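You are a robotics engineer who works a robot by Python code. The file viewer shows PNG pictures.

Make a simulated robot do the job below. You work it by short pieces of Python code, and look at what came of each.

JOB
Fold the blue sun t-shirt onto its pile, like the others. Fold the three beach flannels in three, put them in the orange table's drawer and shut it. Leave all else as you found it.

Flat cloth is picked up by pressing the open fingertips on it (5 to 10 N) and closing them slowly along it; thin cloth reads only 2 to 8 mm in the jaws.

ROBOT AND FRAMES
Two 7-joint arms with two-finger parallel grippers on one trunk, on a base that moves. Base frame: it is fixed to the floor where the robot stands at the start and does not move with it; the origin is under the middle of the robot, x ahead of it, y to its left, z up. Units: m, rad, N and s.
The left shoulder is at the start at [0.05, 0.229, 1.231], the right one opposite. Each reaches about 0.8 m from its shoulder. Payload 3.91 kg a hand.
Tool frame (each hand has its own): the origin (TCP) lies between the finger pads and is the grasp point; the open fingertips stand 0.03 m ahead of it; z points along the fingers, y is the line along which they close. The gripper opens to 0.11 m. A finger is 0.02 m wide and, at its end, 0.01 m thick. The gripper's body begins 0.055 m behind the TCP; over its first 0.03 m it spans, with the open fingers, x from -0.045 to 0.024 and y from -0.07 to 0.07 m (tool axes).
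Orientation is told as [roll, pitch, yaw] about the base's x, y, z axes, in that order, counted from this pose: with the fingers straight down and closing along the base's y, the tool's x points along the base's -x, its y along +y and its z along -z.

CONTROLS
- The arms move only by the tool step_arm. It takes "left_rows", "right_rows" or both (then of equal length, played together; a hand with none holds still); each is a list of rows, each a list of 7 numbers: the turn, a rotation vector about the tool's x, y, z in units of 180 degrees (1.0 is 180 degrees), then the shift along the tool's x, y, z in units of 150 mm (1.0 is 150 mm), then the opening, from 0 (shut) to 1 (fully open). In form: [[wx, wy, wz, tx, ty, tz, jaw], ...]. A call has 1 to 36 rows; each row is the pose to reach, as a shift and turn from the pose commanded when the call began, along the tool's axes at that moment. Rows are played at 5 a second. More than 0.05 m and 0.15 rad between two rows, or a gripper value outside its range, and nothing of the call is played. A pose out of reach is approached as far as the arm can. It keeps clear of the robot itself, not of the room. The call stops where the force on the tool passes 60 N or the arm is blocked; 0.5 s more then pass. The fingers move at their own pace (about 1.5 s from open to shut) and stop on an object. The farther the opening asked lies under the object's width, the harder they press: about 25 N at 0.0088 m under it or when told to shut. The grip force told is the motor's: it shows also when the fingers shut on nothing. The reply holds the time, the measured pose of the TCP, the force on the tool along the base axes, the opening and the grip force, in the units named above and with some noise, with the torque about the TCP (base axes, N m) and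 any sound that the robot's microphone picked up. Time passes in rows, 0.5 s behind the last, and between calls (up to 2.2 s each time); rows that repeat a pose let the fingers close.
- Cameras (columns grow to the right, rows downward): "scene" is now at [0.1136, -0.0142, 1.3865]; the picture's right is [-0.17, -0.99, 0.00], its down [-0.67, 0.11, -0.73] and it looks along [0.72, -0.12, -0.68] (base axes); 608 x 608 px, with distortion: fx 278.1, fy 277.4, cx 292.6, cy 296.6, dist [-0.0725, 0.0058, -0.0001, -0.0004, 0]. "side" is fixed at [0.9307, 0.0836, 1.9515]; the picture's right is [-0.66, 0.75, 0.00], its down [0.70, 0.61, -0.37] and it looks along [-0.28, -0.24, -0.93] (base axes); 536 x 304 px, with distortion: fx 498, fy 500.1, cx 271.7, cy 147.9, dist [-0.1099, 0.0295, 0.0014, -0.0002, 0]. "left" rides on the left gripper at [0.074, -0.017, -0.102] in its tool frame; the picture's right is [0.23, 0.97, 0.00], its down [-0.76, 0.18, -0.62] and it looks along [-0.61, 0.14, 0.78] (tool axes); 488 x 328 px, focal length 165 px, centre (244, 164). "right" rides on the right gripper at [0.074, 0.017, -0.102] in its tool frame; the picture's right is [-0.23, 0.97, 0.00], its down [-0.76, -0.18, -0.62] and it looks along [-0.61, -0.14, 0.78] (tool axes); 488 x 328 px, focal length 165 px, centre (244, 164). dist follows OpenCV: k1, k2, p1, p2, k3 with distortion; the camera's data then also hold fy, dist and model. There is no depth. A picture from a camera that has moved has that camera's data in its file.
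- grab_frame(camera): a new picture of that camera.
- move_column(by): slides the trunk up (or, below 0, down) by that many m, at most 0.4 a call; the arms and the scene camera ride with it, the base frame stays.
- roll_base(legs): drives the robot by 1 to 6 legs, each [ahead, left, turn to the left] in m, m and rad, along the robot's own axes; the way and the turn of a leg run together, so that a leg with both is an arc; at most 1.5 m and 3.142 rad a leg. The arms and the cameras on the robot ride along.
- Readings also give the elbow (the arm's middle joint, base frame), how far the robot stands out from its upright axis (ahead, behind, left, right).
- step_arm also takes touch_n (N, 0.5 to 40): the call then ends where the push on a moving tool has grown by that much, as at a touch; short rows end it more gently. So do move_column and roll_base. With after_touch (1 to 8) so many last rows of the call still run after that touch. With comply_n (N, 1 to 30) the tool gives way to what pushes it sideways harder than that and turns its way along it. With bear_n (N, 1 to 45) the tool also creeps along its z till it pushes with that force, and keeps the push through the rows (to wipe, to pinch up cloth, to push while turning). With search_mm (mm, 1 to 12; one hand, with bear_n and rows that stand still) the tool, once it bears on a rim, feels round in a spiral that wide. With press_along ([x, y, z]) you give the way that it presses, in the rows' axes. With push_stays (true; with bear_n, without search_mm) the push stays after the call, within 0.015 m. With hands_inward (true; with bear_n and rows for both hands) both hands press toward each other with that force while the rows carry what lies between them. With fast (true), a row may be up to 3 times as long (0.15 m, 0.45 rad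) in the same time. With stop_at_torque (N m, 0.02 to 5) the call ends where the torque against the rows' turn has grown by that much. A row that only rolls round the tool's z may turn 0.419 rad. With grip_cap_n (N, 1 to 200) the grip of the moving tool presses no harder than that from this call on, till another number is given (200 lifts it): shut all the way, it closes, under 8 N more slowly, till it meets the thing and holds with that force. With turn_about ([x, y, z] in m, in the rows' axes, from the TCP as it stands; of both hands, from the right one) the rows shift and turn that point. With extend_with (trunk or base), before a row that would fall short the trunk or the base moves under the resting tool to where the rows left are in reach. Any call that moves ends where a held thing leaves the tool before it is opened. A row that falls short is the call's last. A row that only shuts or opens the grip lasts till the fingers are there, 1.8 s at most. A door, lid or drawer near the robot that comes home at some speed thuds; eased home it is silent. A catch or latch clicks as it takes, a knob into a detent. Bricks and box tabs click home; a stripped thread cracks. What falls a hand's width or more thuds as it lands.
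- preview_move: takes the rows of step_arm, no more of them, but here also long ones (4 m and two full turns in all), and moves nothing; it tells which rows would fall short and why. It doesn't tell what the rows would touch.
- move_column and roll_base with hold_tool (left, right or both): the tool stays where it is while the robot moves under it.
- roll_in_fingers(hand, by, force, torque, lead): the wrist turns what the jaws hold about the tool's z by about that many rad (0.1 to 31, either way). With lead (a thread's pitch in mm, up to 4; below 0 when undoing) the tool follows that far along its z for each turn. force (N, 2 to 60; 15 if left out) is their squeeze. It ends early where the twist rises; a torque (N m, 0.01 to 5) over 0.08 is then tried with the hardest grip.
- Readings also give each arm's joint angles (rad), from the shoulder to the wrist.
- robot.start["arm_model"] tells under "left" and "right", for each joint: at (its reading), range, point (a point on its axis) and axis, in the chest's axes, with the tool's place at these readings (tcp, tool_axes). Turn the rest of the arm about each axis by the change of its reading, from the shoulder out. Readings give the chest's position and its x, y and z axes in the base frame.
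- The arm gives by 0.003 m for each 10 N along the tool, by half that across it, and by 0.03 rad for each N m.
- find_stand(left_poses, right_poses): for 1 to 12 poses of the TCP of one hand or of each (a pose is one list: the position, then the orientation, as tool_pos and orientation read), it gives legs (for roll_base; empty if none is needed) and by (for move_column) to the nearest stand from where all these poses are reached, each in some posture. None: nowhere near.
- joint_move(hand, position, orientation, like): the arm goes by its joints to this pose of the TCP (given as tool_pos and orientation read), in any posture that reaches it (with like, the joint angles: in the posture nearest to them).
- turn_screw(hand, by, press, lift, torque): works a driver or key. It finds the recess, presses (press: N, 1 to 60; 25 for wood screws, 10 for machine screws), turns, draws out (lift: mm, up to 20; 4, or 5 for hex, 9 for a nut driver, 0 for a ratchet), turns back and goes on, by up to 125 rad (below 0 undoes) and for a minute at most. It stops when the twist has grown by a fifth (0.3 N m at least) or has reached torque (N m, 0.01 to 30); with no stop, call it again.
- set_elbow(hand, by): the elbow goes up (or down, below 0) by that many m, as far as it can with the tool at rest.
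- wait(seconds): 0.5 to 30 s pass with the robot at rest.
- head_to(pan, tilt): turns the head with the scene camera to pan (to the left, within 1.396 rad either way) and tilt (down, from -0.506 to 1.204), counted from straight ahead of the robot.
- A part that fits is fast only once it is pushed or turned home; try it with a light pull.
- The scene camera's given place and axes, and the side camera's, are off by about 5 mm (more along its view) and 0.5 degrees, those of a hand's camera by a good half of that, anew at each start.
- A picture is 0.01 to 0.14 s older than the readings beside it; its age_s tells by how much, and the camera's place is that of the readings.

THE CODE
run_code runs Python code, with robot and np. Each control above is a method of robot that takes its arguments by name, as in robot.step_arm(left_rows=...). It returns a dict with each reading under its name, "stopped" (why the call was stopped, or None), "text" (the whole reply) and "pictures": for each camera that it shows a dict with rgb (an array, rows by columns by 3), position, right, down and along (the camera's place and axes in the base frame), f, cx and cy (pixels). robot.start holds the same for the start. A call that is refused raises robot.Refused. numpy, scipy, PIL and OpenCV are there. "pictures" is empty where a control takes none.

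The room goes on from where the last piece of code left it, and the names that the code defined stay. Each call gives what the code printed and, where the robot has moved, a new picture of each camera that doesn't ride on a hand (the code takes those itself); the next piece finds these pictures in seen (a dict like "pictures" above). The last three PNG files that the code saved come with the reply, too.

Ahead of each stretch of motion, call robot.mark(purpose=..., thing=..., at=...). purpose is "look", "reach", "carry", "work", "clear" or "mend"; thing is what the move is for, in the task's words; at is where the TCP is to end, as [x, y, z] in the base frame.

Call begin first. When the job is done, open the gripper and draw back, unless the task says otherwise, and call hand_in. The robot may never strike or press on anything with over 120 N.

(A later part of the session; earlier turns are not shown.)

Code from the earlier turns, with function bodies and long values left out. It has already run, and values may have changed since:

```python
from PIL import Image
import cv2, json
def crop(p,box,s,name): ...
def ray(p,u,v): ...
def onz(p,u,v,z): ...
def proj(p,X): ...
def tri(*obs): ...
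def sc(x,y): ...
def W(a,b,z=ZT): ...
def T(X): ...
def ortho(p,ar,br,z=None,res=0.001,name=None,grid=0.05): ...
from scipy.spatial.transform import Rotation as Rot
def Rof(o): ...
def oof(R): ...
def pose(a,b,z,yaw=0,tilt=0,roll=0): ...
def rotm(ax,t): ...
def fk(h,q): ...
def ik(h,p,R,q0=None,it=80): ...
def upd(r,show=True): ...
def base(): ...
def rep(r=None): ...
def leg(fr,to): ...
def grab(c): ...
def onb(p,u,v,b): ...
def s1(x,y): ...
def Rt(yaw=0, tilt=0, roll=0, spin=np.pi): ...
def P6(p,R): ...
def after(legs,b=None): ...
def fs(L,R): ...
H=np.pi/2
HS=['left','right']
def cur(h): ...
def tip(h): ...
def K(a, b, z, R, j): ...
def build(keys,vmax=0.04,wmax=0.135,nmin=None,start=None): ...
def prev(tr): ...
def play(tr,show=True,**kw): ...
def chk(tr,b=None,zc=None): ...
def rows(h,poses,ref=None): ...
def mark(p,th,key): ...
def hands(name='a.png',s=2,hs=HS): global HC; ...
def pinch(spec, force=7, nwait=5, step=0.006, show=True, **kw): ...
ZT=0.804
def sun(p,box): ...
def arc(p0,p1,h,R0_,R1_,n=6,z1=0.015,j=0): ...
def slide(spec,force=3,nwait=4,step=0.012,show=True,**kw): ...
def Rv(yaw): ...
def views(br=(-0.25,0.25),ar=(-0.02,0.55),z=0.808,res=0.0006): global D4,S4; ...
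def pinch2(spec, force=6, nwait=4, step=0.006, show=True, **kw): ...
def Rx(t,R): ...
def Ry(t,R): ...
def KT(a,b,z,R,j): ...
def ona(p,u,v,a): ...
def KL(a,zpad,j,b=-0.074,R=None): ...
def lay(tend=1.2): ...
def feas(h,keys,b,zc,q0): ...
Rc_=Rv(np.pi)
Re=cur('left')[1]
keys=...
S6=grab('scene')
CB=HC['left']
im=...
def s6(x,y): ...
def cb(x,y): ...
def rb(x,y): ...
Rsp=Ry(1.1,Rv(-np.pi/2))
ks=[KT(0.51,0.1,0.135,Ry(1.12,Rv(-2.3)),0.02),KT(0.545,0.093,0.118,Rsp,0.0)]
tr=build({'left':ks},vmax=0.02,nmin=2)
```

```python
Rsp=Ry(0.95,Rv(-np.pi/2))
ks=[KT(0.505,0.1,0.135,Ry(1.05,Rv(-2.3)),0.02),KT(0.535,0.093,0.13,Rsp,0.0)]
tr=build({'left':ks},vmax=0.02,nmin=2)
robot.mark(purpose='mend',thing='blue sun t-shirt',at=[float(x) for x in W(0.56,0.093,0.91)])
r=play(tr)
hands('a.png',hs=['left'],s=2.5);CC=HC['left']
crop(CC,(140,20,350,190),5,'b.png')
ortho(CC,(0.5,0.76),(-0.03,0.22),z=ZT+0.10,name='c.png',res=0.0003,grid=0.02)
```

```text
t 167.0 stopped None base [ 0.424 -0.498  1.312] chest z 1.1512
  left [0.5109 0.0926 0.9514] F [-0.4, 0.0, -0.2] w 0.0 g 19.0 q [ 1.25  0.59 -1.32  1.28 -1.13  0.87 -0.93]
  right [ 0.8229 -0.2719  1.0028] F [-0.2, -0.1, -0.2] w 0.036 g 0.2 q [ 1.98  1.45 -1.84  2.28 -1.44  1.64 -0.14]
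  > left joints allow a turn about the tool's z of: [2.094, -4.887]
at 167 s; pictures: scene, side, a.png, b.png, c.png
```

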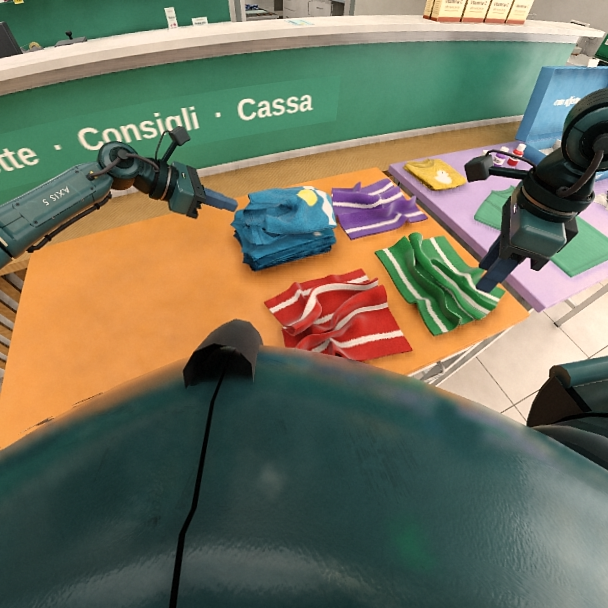

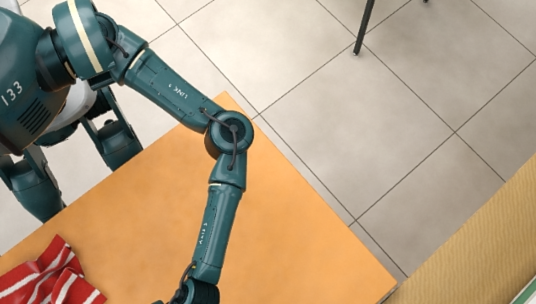

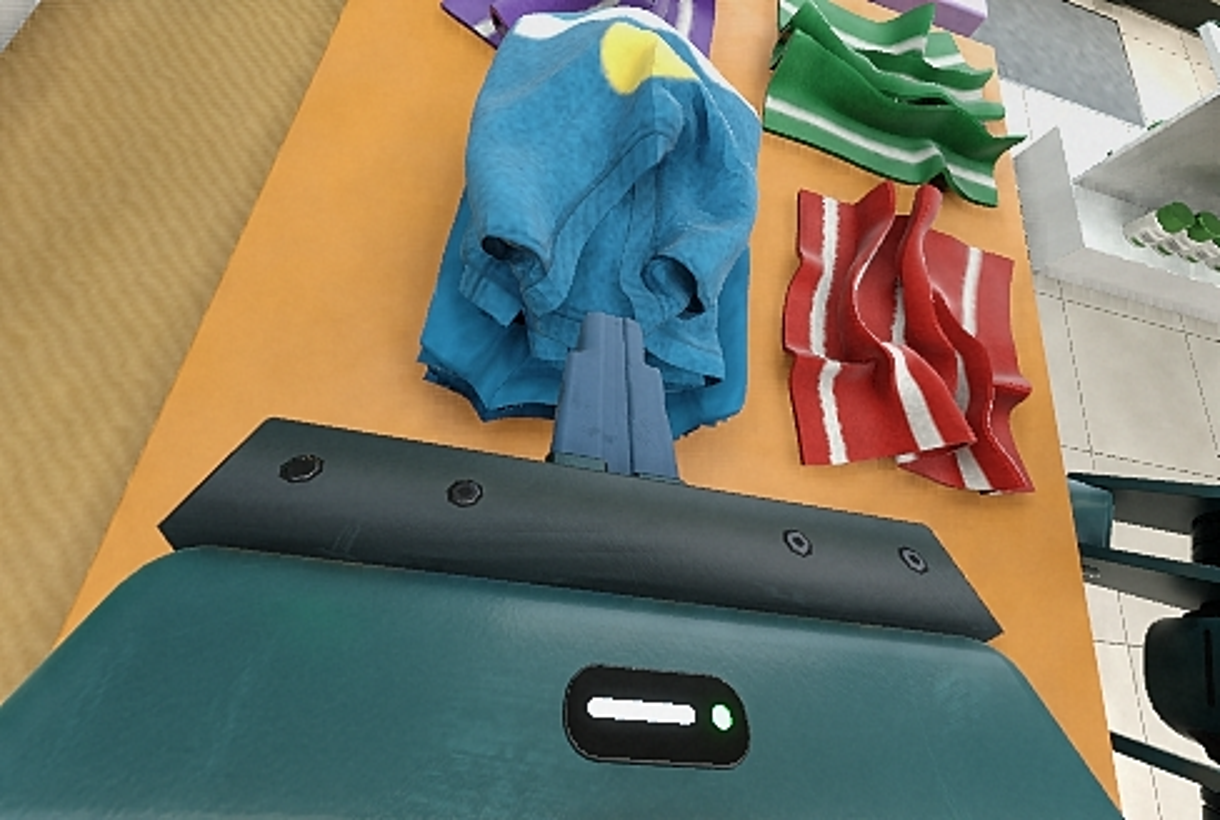

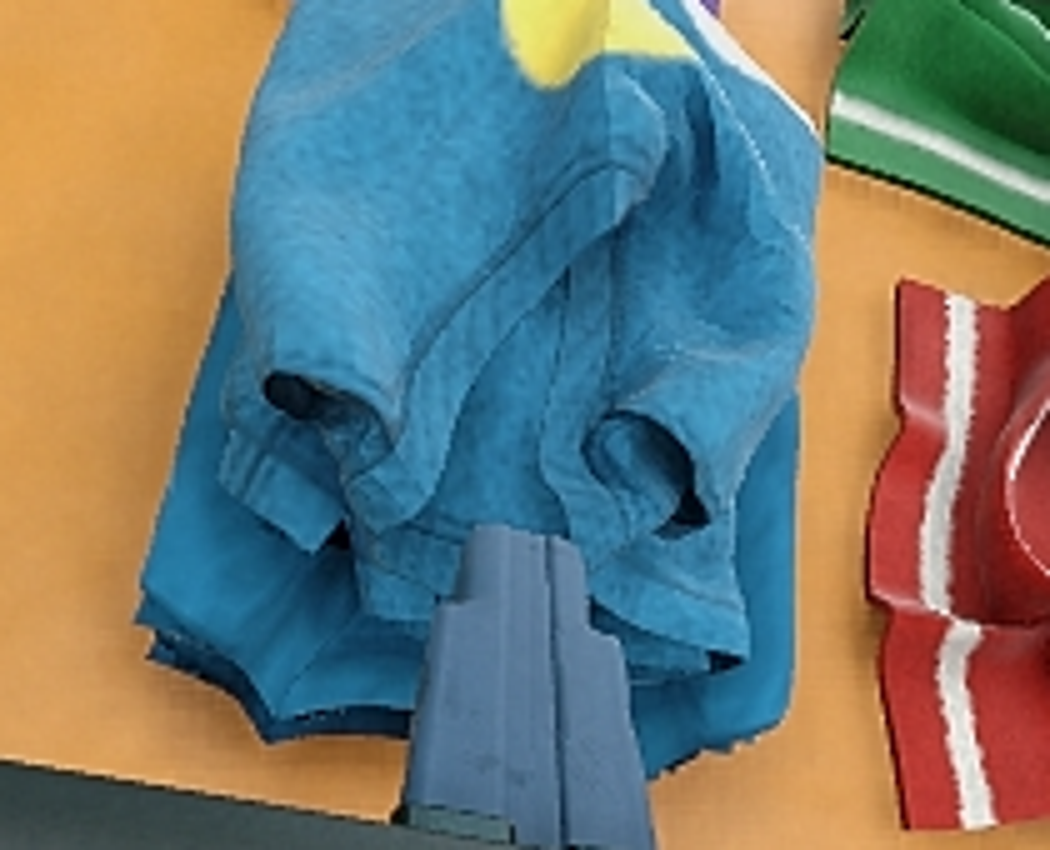

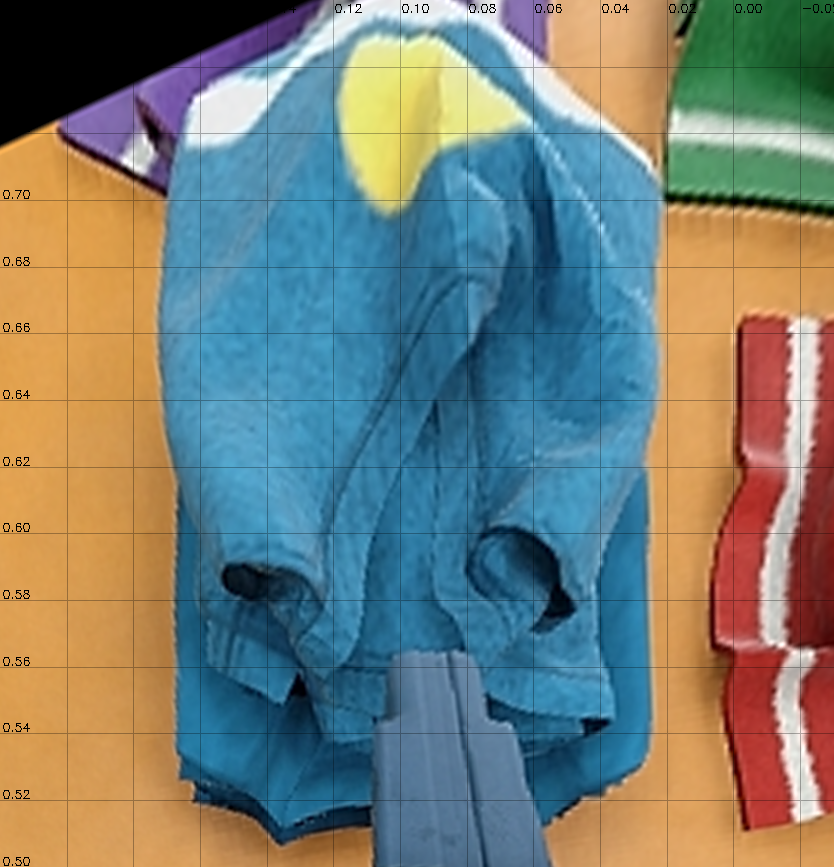

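```python
Rsp=Ry(0.85,Rv(-np.pi/2))
ks=[KT(0.565,0.1,0.112,Rsp,0.0),KT(0.582,0.1,0.089,Rsp,0.0),KT(0.58,0.096,0.087,Rsp,0.04),KT(0.574,0.091,0.084,Rsp,0.095)]
tr=build({'left':ks},vmax=0.015,nmin=[2,2,4,5]);prev(tr)
r=play(tr)
hands('a.png',hs=['left'],s=2.5);CC=HC['left']
S6=grab('scene');crop(S6,(190,140,380,300),5.5,'b.png')
ortho(CC,(0.48,0.76),(-0.03,0.22),z=ZT+0.095,name='c.png',res=0.0003,grid=0.02)
```

```text
14 rows: every row is in reach
t 170.3 stopped None base [ 0.424 -0.498  1.312] chest z 1.1512
  left [0.5516 0.0907 0.9085] F [-0.1, 0.1, 0.1] w 0.0949 g 0.1 q [ 1.25  0.44 -1.4   1.16 -1.24  0.82 -0.86]
  right [ 0.823  -0.272   1.0029] F [-0.2, 0.2, -0.1] w 0.036 g 0.1 q [ 1.98  1.45 -1.84  2.28 -1.44  1.64 -0.14]
  > left joints allow a turn about the tool's z of: [2.094, -4.712]
at 171 s; pictures: scene, side, a.png, b.png, c.png
```

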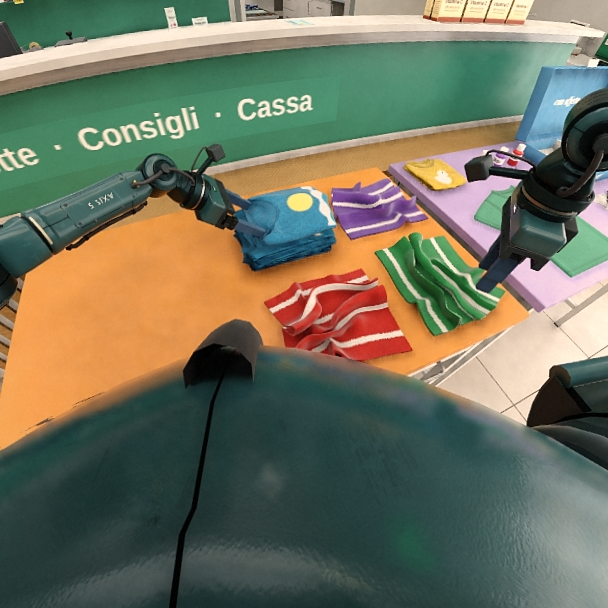

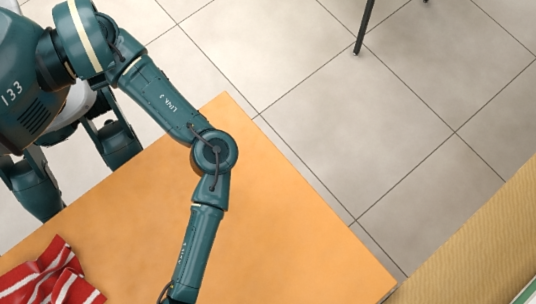

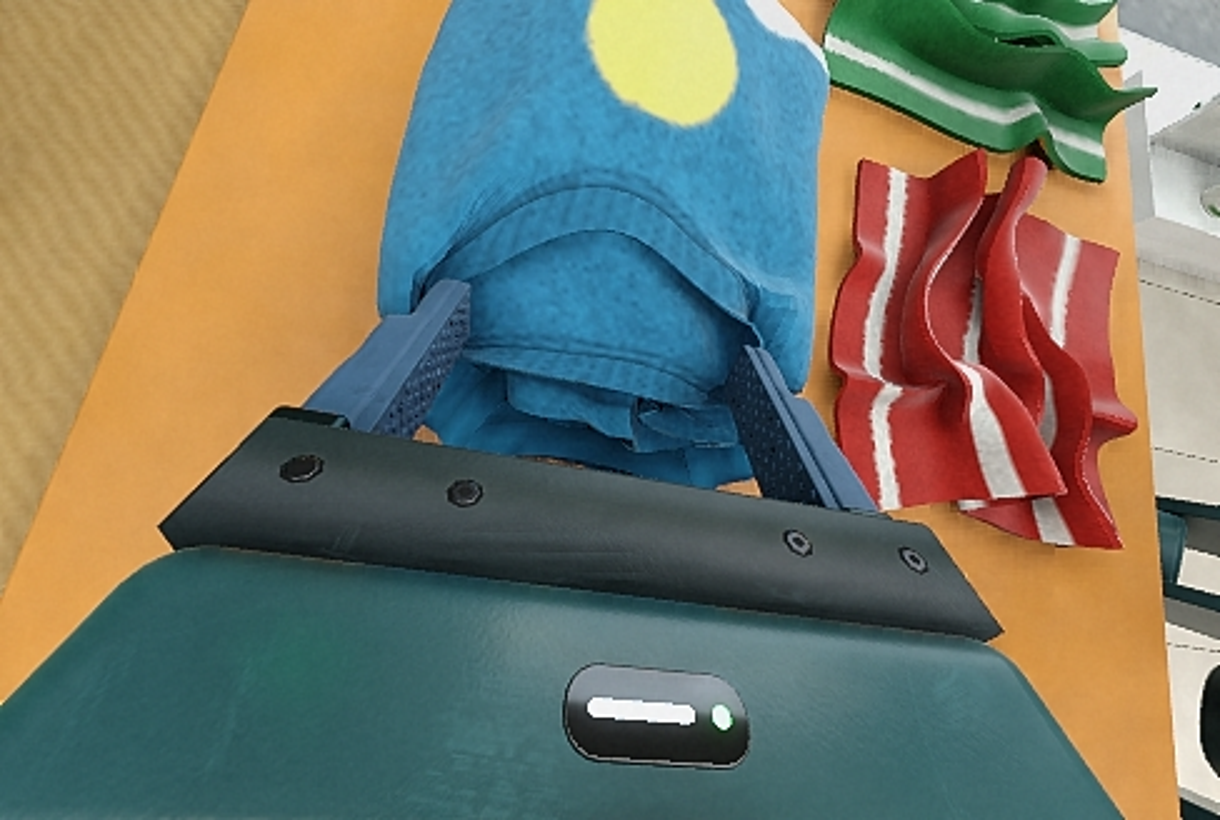

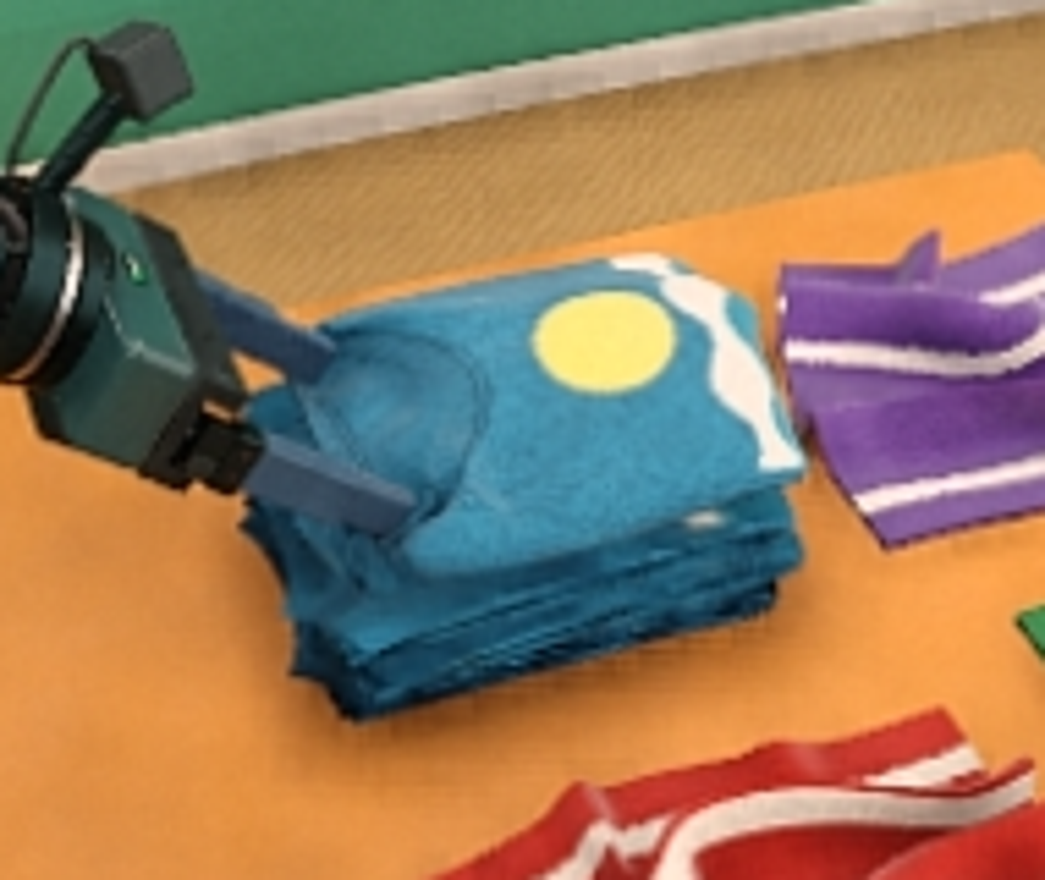

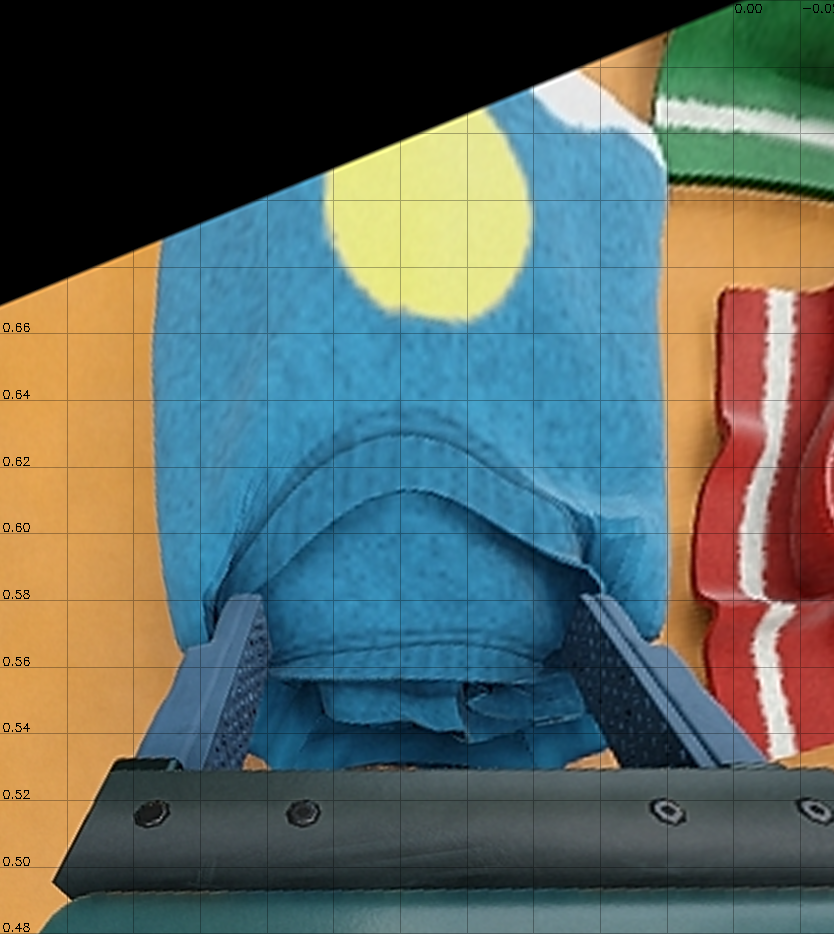

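```python
ks=[KT(0.572,0.091,0.079,Rsp,0.101),KT(0.545,0.091,0.077,Rsp,0.101)]
tr=build({'left':ks},vmax=0.008,nmin=[2,4])
robot.mark(purpose='mend',thing='blue sun t-shirt',at=[float(x) for x in W(0.523,0.091,0.9)])
r=play(tr)
hands('a.png',hs=['left'],s=2.5);CC=HC['left']
S6=grab('scene');crop(S6,(190,140,380,300),5.5,'b.png')
ortho(S6,(0.46,0.82),(-0.05,0.26),z=0.89,name='c.png',res=0.0005,grid=0.02)
```

```text
t 172.5 stopped None base [ 0.424 -0.498  1.312] chest z 1.1512
  left [0.5229 0.0912 0.9005] F [0.1, -0.2, -0.1] w 0.1006 g 0.1 q [ 1.23  0.51 -1.38  1.2  -1.21  0.85 -0.92]
  right [ 0.823  -0.272   1.0028] F [0.1, 0.4, -0.1] w 0.036 g 0.1 q [ 1.98  1.45 -1.84  2.28 -1.44  1.64 -0.14]
  > left joints allow a turn about the tool's z of: [2.094, -4.712]
at 173 s; pictures: scene, side, a.png, b.png, c.png
```

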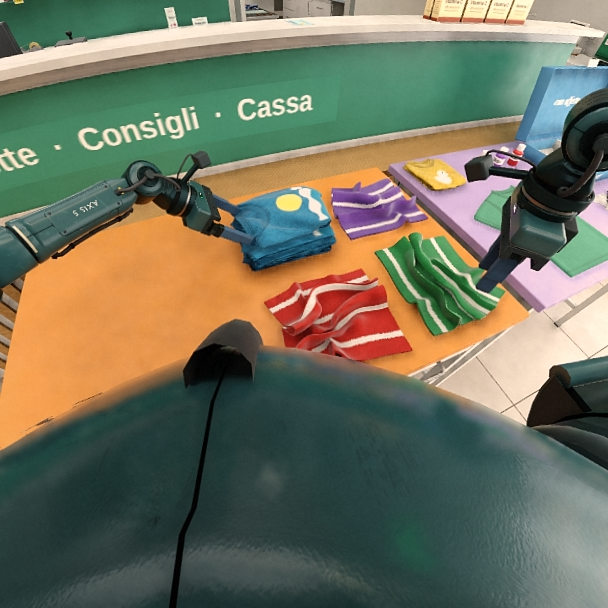

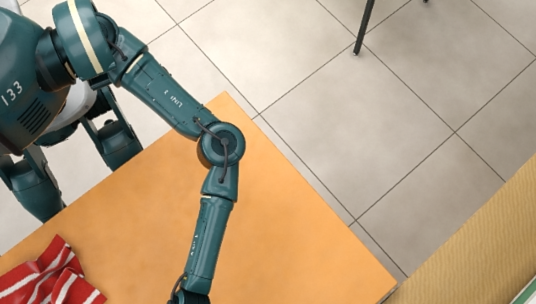

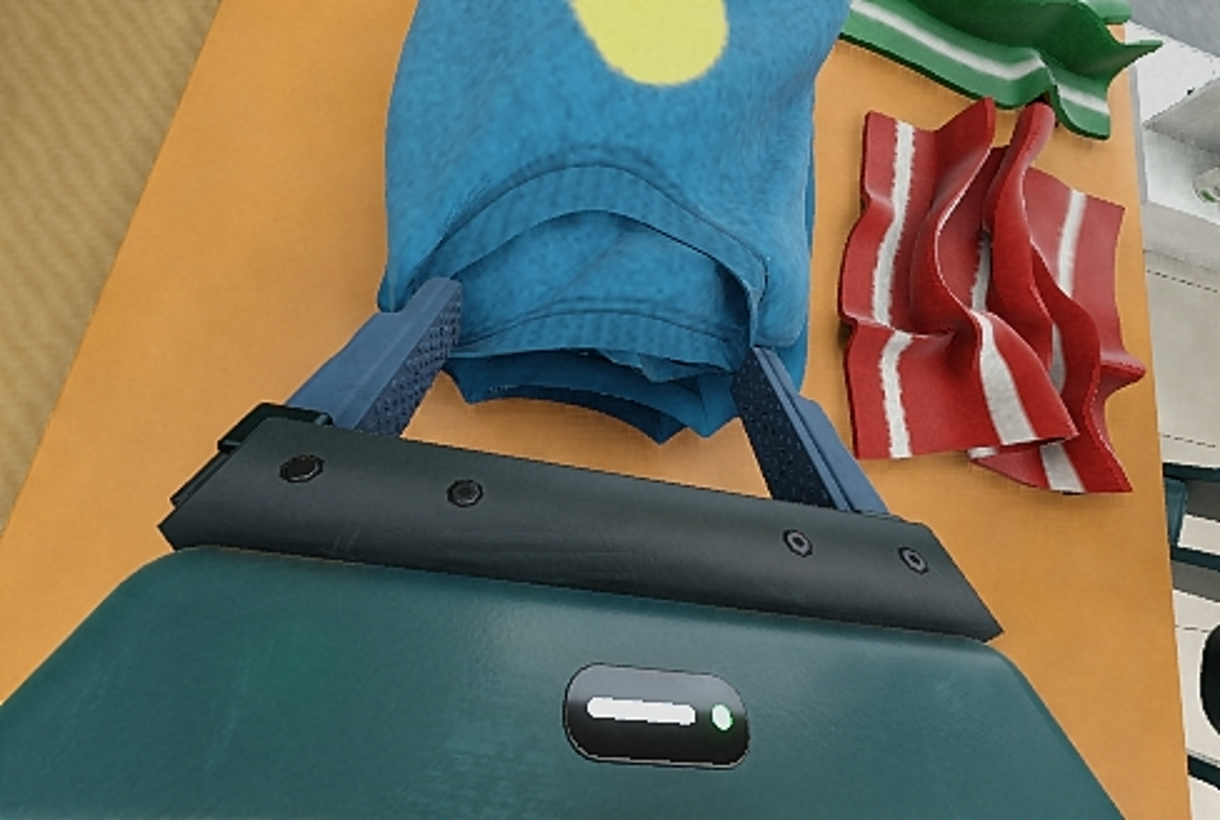

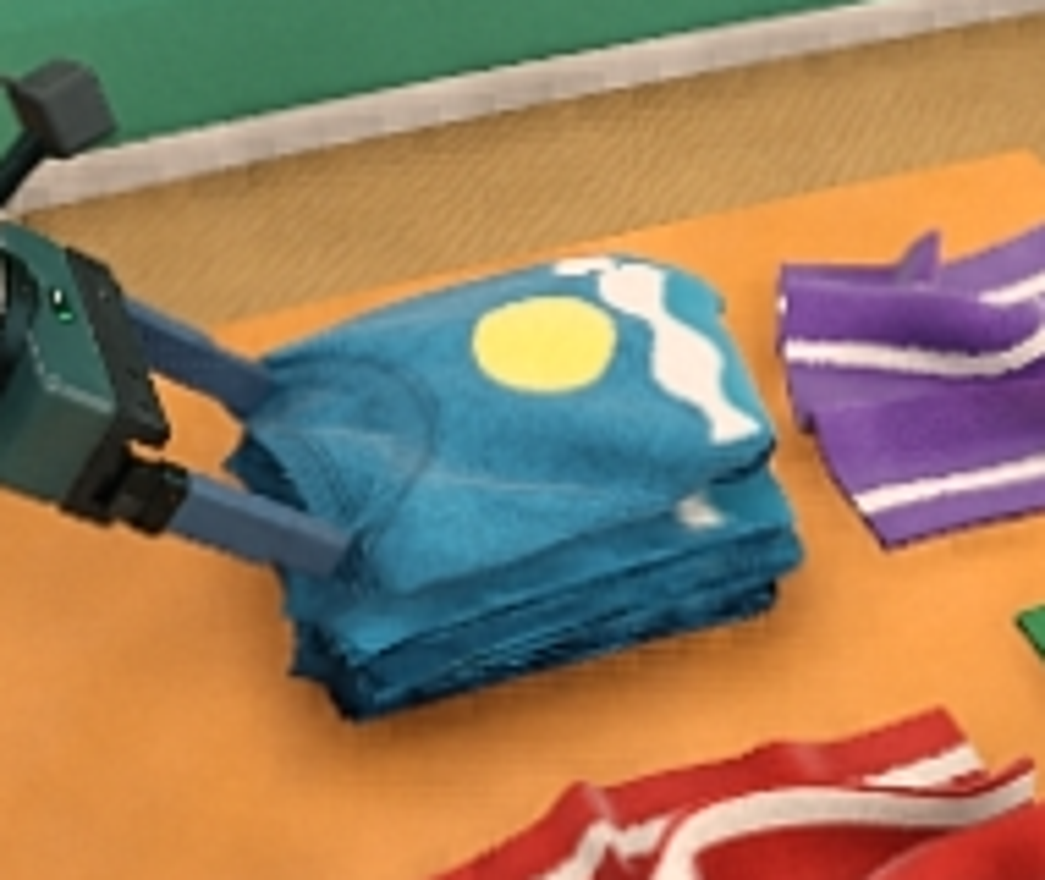

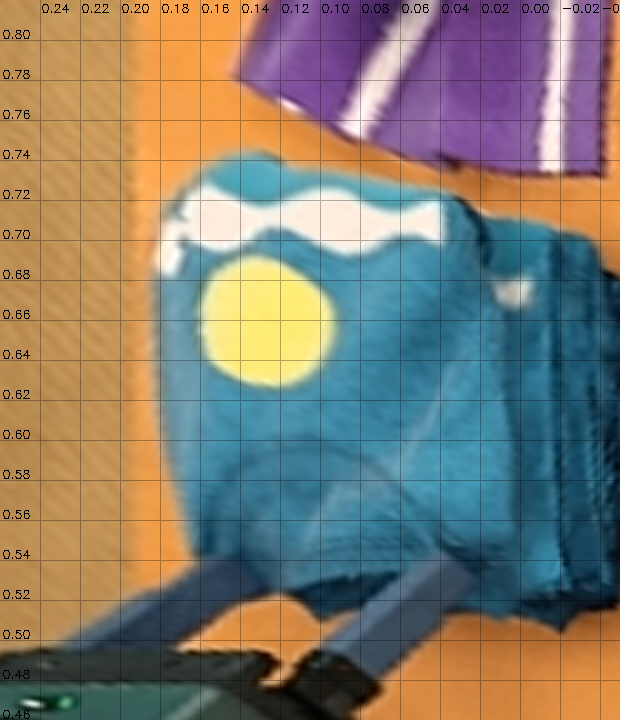

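```python
Rp=Ry(0.9,Rv(-np.pi/2))
ks=[KT(0.545,0.091,0.083,Rsp,0.082),KT(0.535,0.091,0.125,Rsp,0.07),KT(0.61,0.093,0.155,Rp,0.04),KT(0.688,0.094,0.135,Rp,0.025),KT(0.69,0.094,0.086,Rp,0.025),KT(0.69,0.094,0.08,Rp,0.105)]
tr=build({'left':ks},vmax=[0.02,0.025,0.035,0.035,0.013,0.02],nmin=[2,2,2,2,4,6]);prev(tr)
mark('work','blue sun t-shirt',ks[-1])
r=play(tr)
hands('a.png',hs=['left'],s=2.5);CC=HC['left']
S6=grab('scene');crop(S6,(190,140,380,300),5.5,'b.png')
```

```text
20 rows: every row is in reach
t 178.7 stopped None base [ 0.424 -0.498  1.312] chest z 1.1512
  left [0.6661 0.0937 0.9025] F [-0.2, -0.4, 1.1] w 0.1051 g 0.0 q [ 1.25  0.04 -1.34  0.7  -1.22  0.83 -1.  ]
  right [ 0.823  -0.2721  1.0029] F [-0.1, 0.2, -0.1] w 0.036 g 0.0 q [ 1.98  1.45 -1.84  2.28 -1.44  1.64 -0.14]
  > left joints allow a turn about the tool's z of: [1.92, -4.189]
at 179 s; pictures: scene, side, a.png, b.png
```

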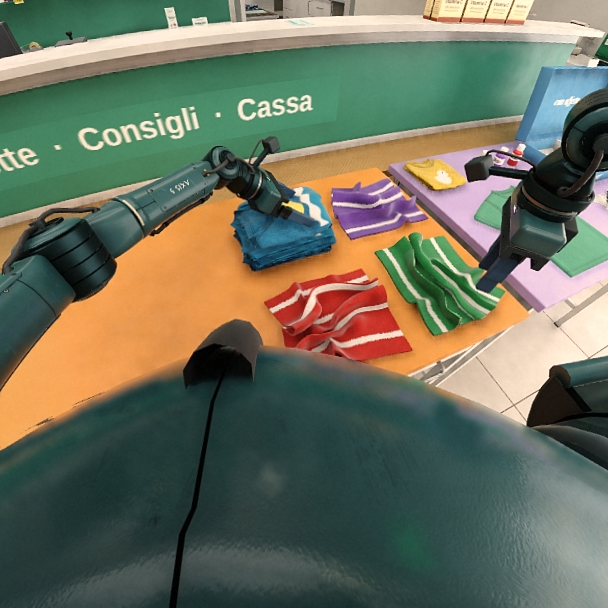

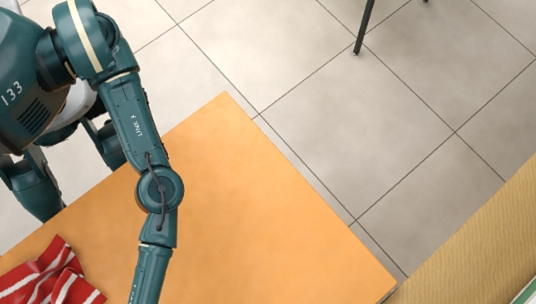

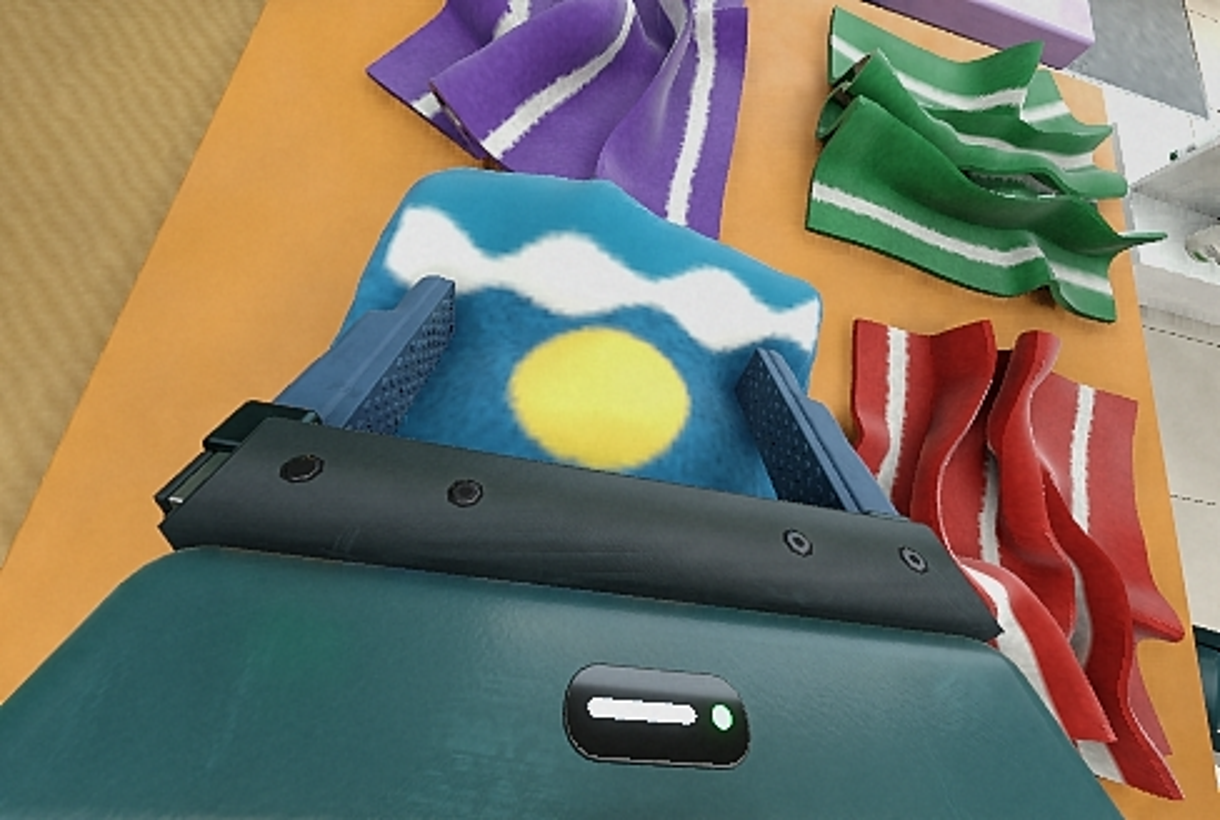

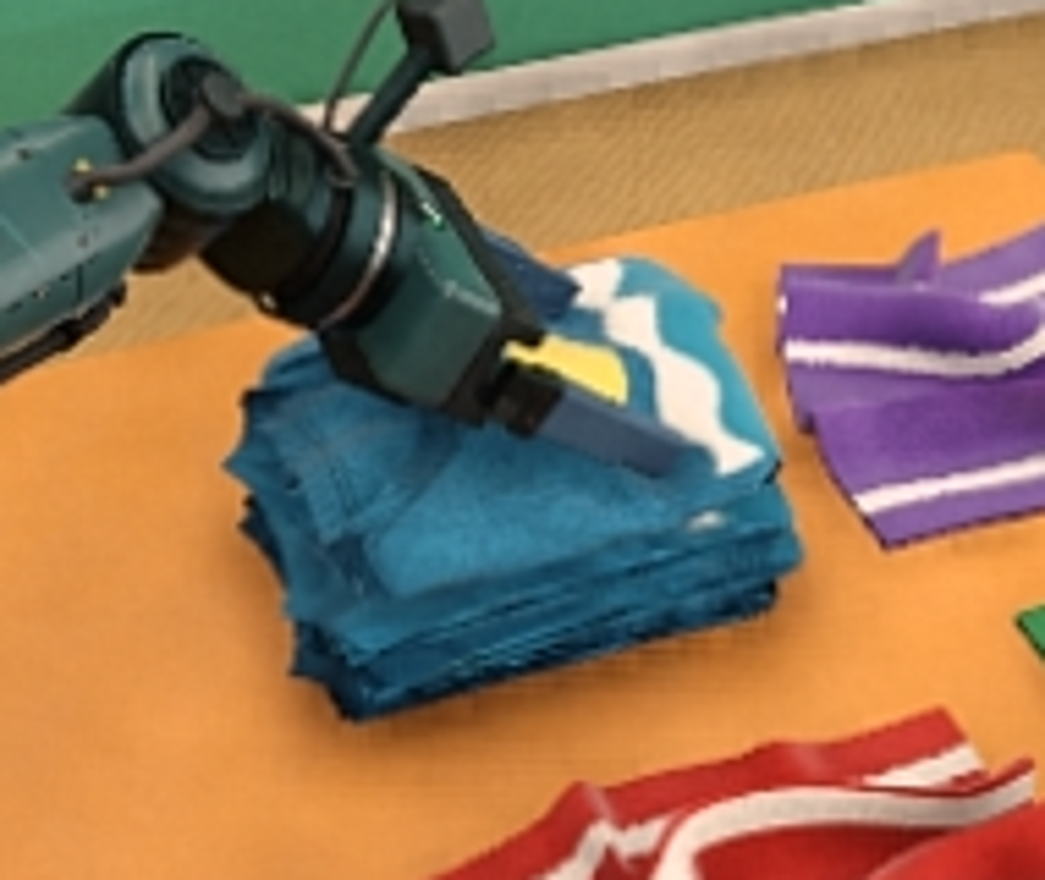

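```python
def rel(key,bt,b=None):
    # key meant for the base pose bt, expressed for the base as it stands now
    b=base() if b is None else b
    Rz=Rot.from_euler('z',b[2]-bt[2]).as_matrix()
    p=W(b[0],b[1],0)+Rz@(key[0]-W(bt[0],bt[1],0))
    return (p,Rz@key[1],key[2])
r=play(build({'left':[KT(0.69,0.094,0.0765,Rp,0.105),KT(0.69,0.094,0.0765,Rp,0.105)]},nmin=[2,2]))
BR=np.array([0.648,-0.56,H])
RL=Rv(np.pi/4);RR=Rv(-np.pi/4)
kl=K(0.545,-0.235,0.11,RL,0.036);kr=K(0.75,-0.24,0.11,RR,0.036)
keys={'left':[KT(0.675,0.092,0.14,Ry(0.85,Rv(-np.pi/2)),0.10),KT(0.56,0.0,0.17,Ry(0.3,Rv(-0.7)),0.07),rel(kl,BR)],
      'right':[rel(K(0.97,-0.26,0.17,Rv(0.8),0.036),BR),rel(K(0.86,-0.24,0.15,Rv(0.1),0.036),BR),rel(kr,BR)]}
tr=build(keys,vmax=0.04);prev(tr);chk(tr)
for h in HS:print([T(k[0]).round(3) for k in keys[h]],tip(h))
```

```text
t 180.6 stopped None base [ 0.424 -0.498  1.312] chest z 1.1512
  left [0.666  0.0939 0.9008] F [-0.3, -0.2, 2.7] w 0.1047 g 0.0 q [ 1.25  0.04 -1.33  0.69 -1.21  0.83 -1.01]
  right [ 0.8229 -0.2722  1.0029] F [-0.1, 0.3, 0.0] w 0.036 g 0.0 q [ 1.98  1.45 -1.84  2.28 -1.44  1.64 -0.14]
  > left joints allow a turn about the tool's z of: [1.92, -4.189]
20 rows: every row is in reach
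left err 0.0001 at 0 wrist dist 0.303 0.576 
  qmin [ 1.32  0.1  -1.96  0.82 -1.49  0.86 -0.87] qmax [ 1.89  0.6  -1.37  2.24 -1.24  1.26  2.36]
right err 0.0002 at 1 wrist dist 0.263 0.299 
  qmin [ 1.82  0.62 -1.89  2.25 -1.52  1.31 -0.04] qmax [ 2.    1.49 -1.84  2.38 -1.43  1.66  2.38]
[array([0.675, 0.092, 0.944]), array([ 0.56 , -0.   ,  0.974]), array([ 0.407, -0.157,  0.914])] [0.68955085 0.09390364 0.88224589]
[array([ 0.812, -0.29 ,  0.974]), array([ 0.711, -0.243,  0.954]), array([ 0.604, -0.214,  0.914])] [ 0.8228779  -0.27215585  0.9729    ]
at 181 s; pictures: scene, side
```

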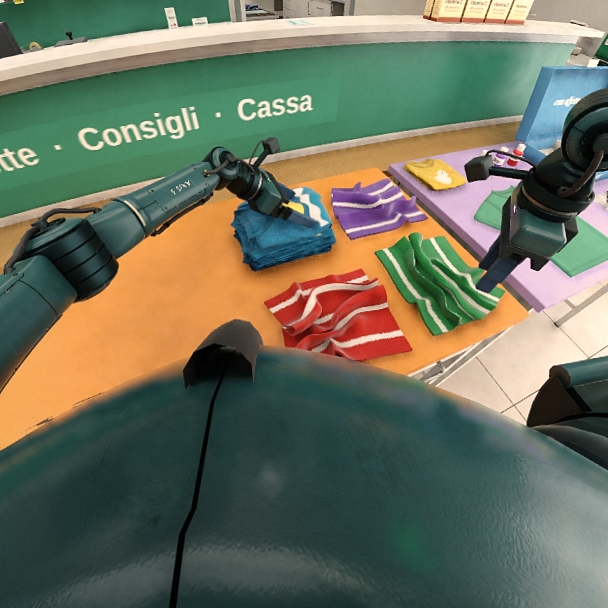

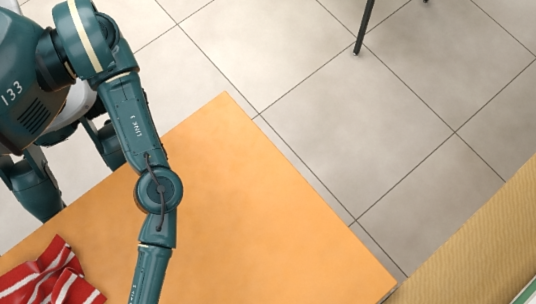

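```python
k1={'left':[keys['left'][0],KT(0.60,0.04,0.175,Ry(0.5,Rv(-1.05)),0.08)],'right':[keys['right'][0],rel(K(0.9,-0.25,0.16,Rv(0.4),0.036),BR)]}
mark('clear','blue sun t-shirt',k1['left'][-1])
r=play(build(k1,vmax=0.035,nmin=2))
hands('a.png');CD=HC['left']
S6=grab('scene');crop(S6,(190,140,380,300),5.5,'b.png')
def sunc(p,box):
    im=np.asarray(p['rgb']).astype(int)[box[1]:box[3],box[0]:box[2]]
    m=(im[...,0]>165)&(im[...,1]>165)&(im[...,2]<165)&(im[...,1]>im[...,0]-25)
    n,lab,st,cen=cv2.connectedComponentsWithStats(m.astype(np.uint8));k=1+st[1:,4].argmax()
    return cen[k][0]+box[0],cen[k][1]+box[1]
u=sunc(S6,(265,185,315,230));v=sunc(CD,(100,0,400,170));print(u,v)
X,e=tri((S6,*u),(CD,*v));print(T(X)-[0,0,ZT],e)
```

```text
t 182.7 stopped None base [ 0.424 -0.498  1.312] chest z 1.1509
  left [0.5869 0.0406 1.0042] F [-0.1, 0.1, 0.1] w 0.0799 g 0.1 q [ 1.65  0.3  -1.63  1.26 -1.3   1.1   0.12]
  right [ 0.7464 -0.2628  0.994 ] F [-0.2, 0.2, -0.3] w 0.036 g 0.0 q [ 1.96  1.23 -1.86  2.38 -1.43  1.54  0.74]
  > left joints allow a turn about the tool's z of: [3.142, -2.967] | right joints allow a turn about the tool's z of: [2.269, -3.665]
(np.float64(292.8377358490566), np.float64(205.27924528301887)) (np.float64(222.16084275436793), np.float64(55.08890030832477))
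[0.66266872 0.09805087 0.0972    ] [0.0046, 0.0046]
at 183 s; pictures: scene, side, a.png, b.png
```

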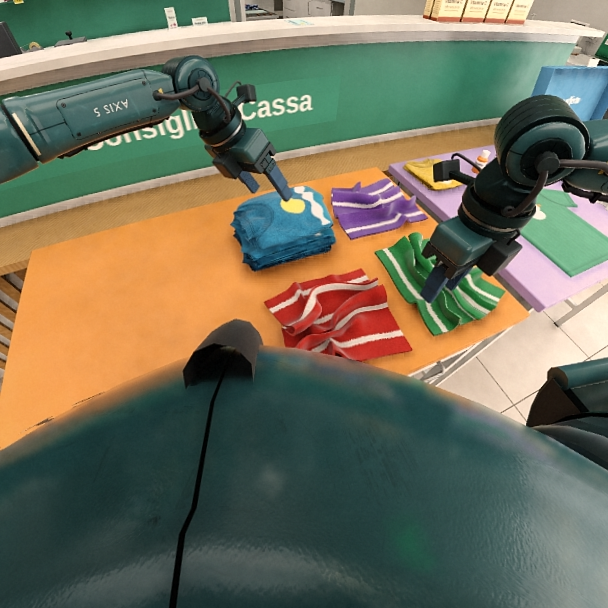

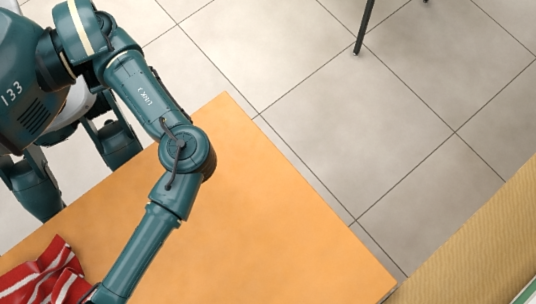

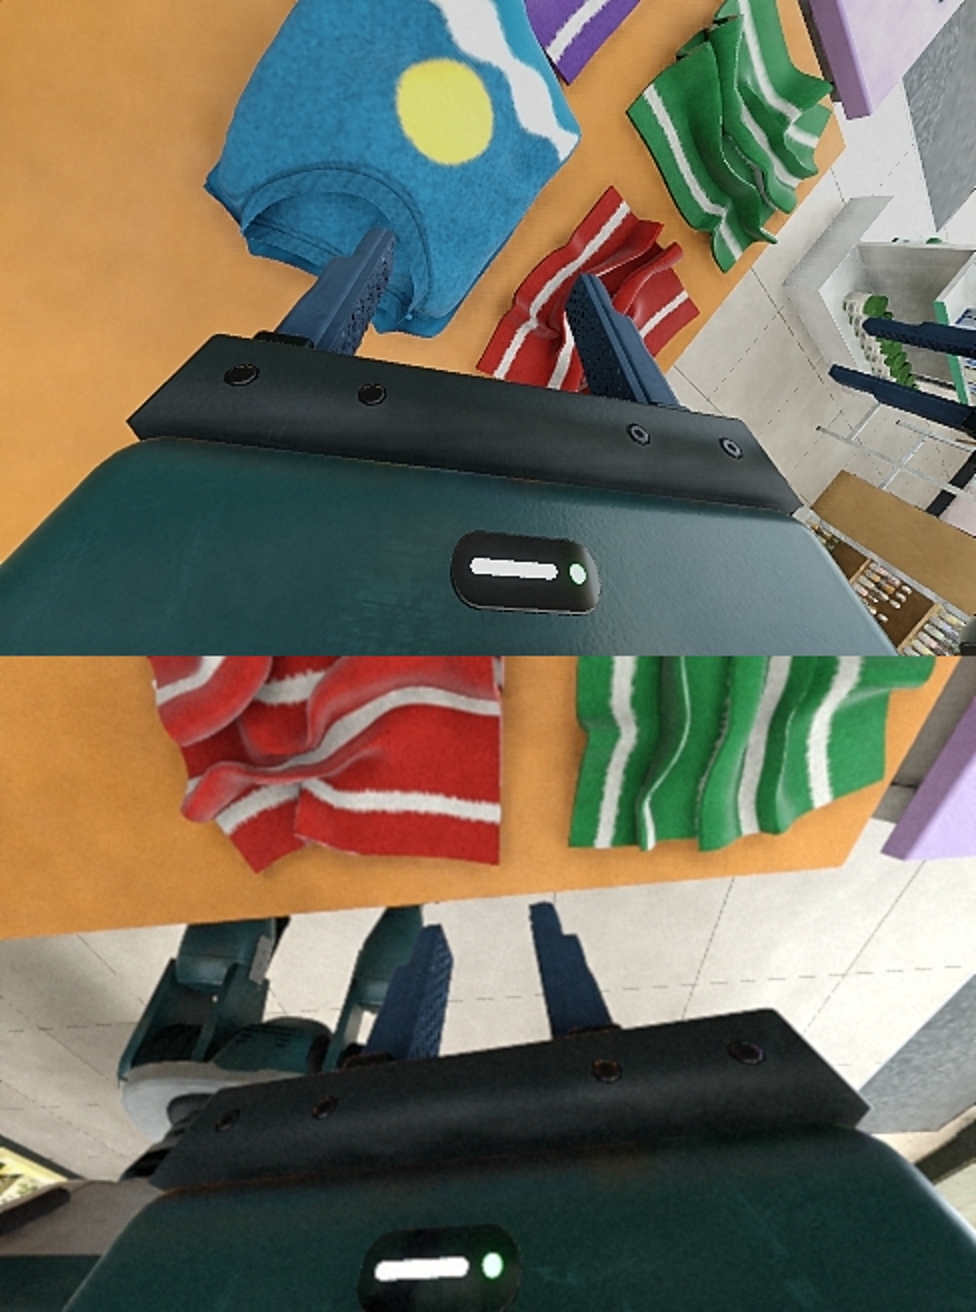

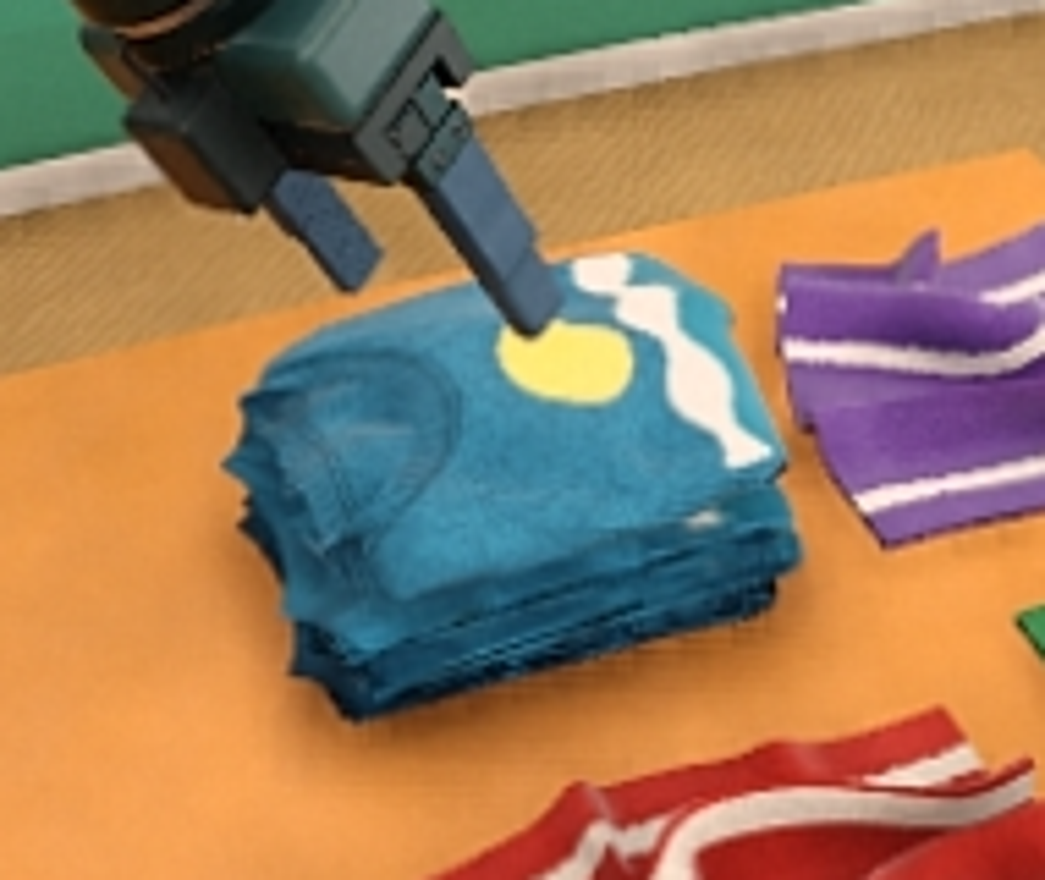

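```python
CR=HC['right'];CR0=CR
for nm,(u,v) in dict(redNL=(255,872),redNR=(499,864),greenNL=(568,847),edge1=(100,932),corner=(843,866)).items():print(nm,T(onz(CR,u/2,(v-656)/2,0.805)).round(3))
k2={'left':[KT(0.5,-0.08,0.16,Ry(0.15,Rv(-0.1)),0.055),rel(kl,BR)],'right':[rel(K(0.82,-0.24,0.14,Rv(-0.2),0.036),BR),rel(kr,BR)]}
robot.mark(purpose='reach',thing='red beach flannel',at=[float(x) for x in W(0.555,-0.25,0.835)])
r=play(build(k2,vmax=0.04),show=False)
r=upd(robot.roll_base(legs=[leg(base(),BR)]))
hands('a.png')
a=ortho(HC['left'],(0.48,0.82),(-0.34,-0.02),res=0.0005,z=0.806,grid=0.02);b=ortho(HC['right'],(0.48,0.82),(-0.34,-0.02),res=0.0005,z=0.804,grid=0.02)
Image.fromarray(np.hstack([a,b])).save('b.png')
```

```text
redNL [ 0.54  -0.272  0.805]
redNR [ 0.755 -0.285  0.805]
greenNL [ 0.814 -0.276  0.805]
edge1 [ 0.355 -0.316  0.805]
corner [ 1.055 -0.315  0.805]
t 188.4 stopped None base [ 0.639 -0.56   1.568] chest z 1.1505
  left [ 0.539  -0.2333  0.9446] F [-0.3, 0.1, -0.1] w 0.036 g 0.0 q [ 1.95  0.58 -2.02  2.23 -1.45  1.2   2.34]
  right [ 0.7445 -0.2394  0.9445] F [0.0, 0.5, -0.2] w 0.036 g 0.1 q [ 1.82  0.62 -1.89  2.25 -1.52  1.31  2.37]
at 188 s; pictures: scene, side, a.png, b.png
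```

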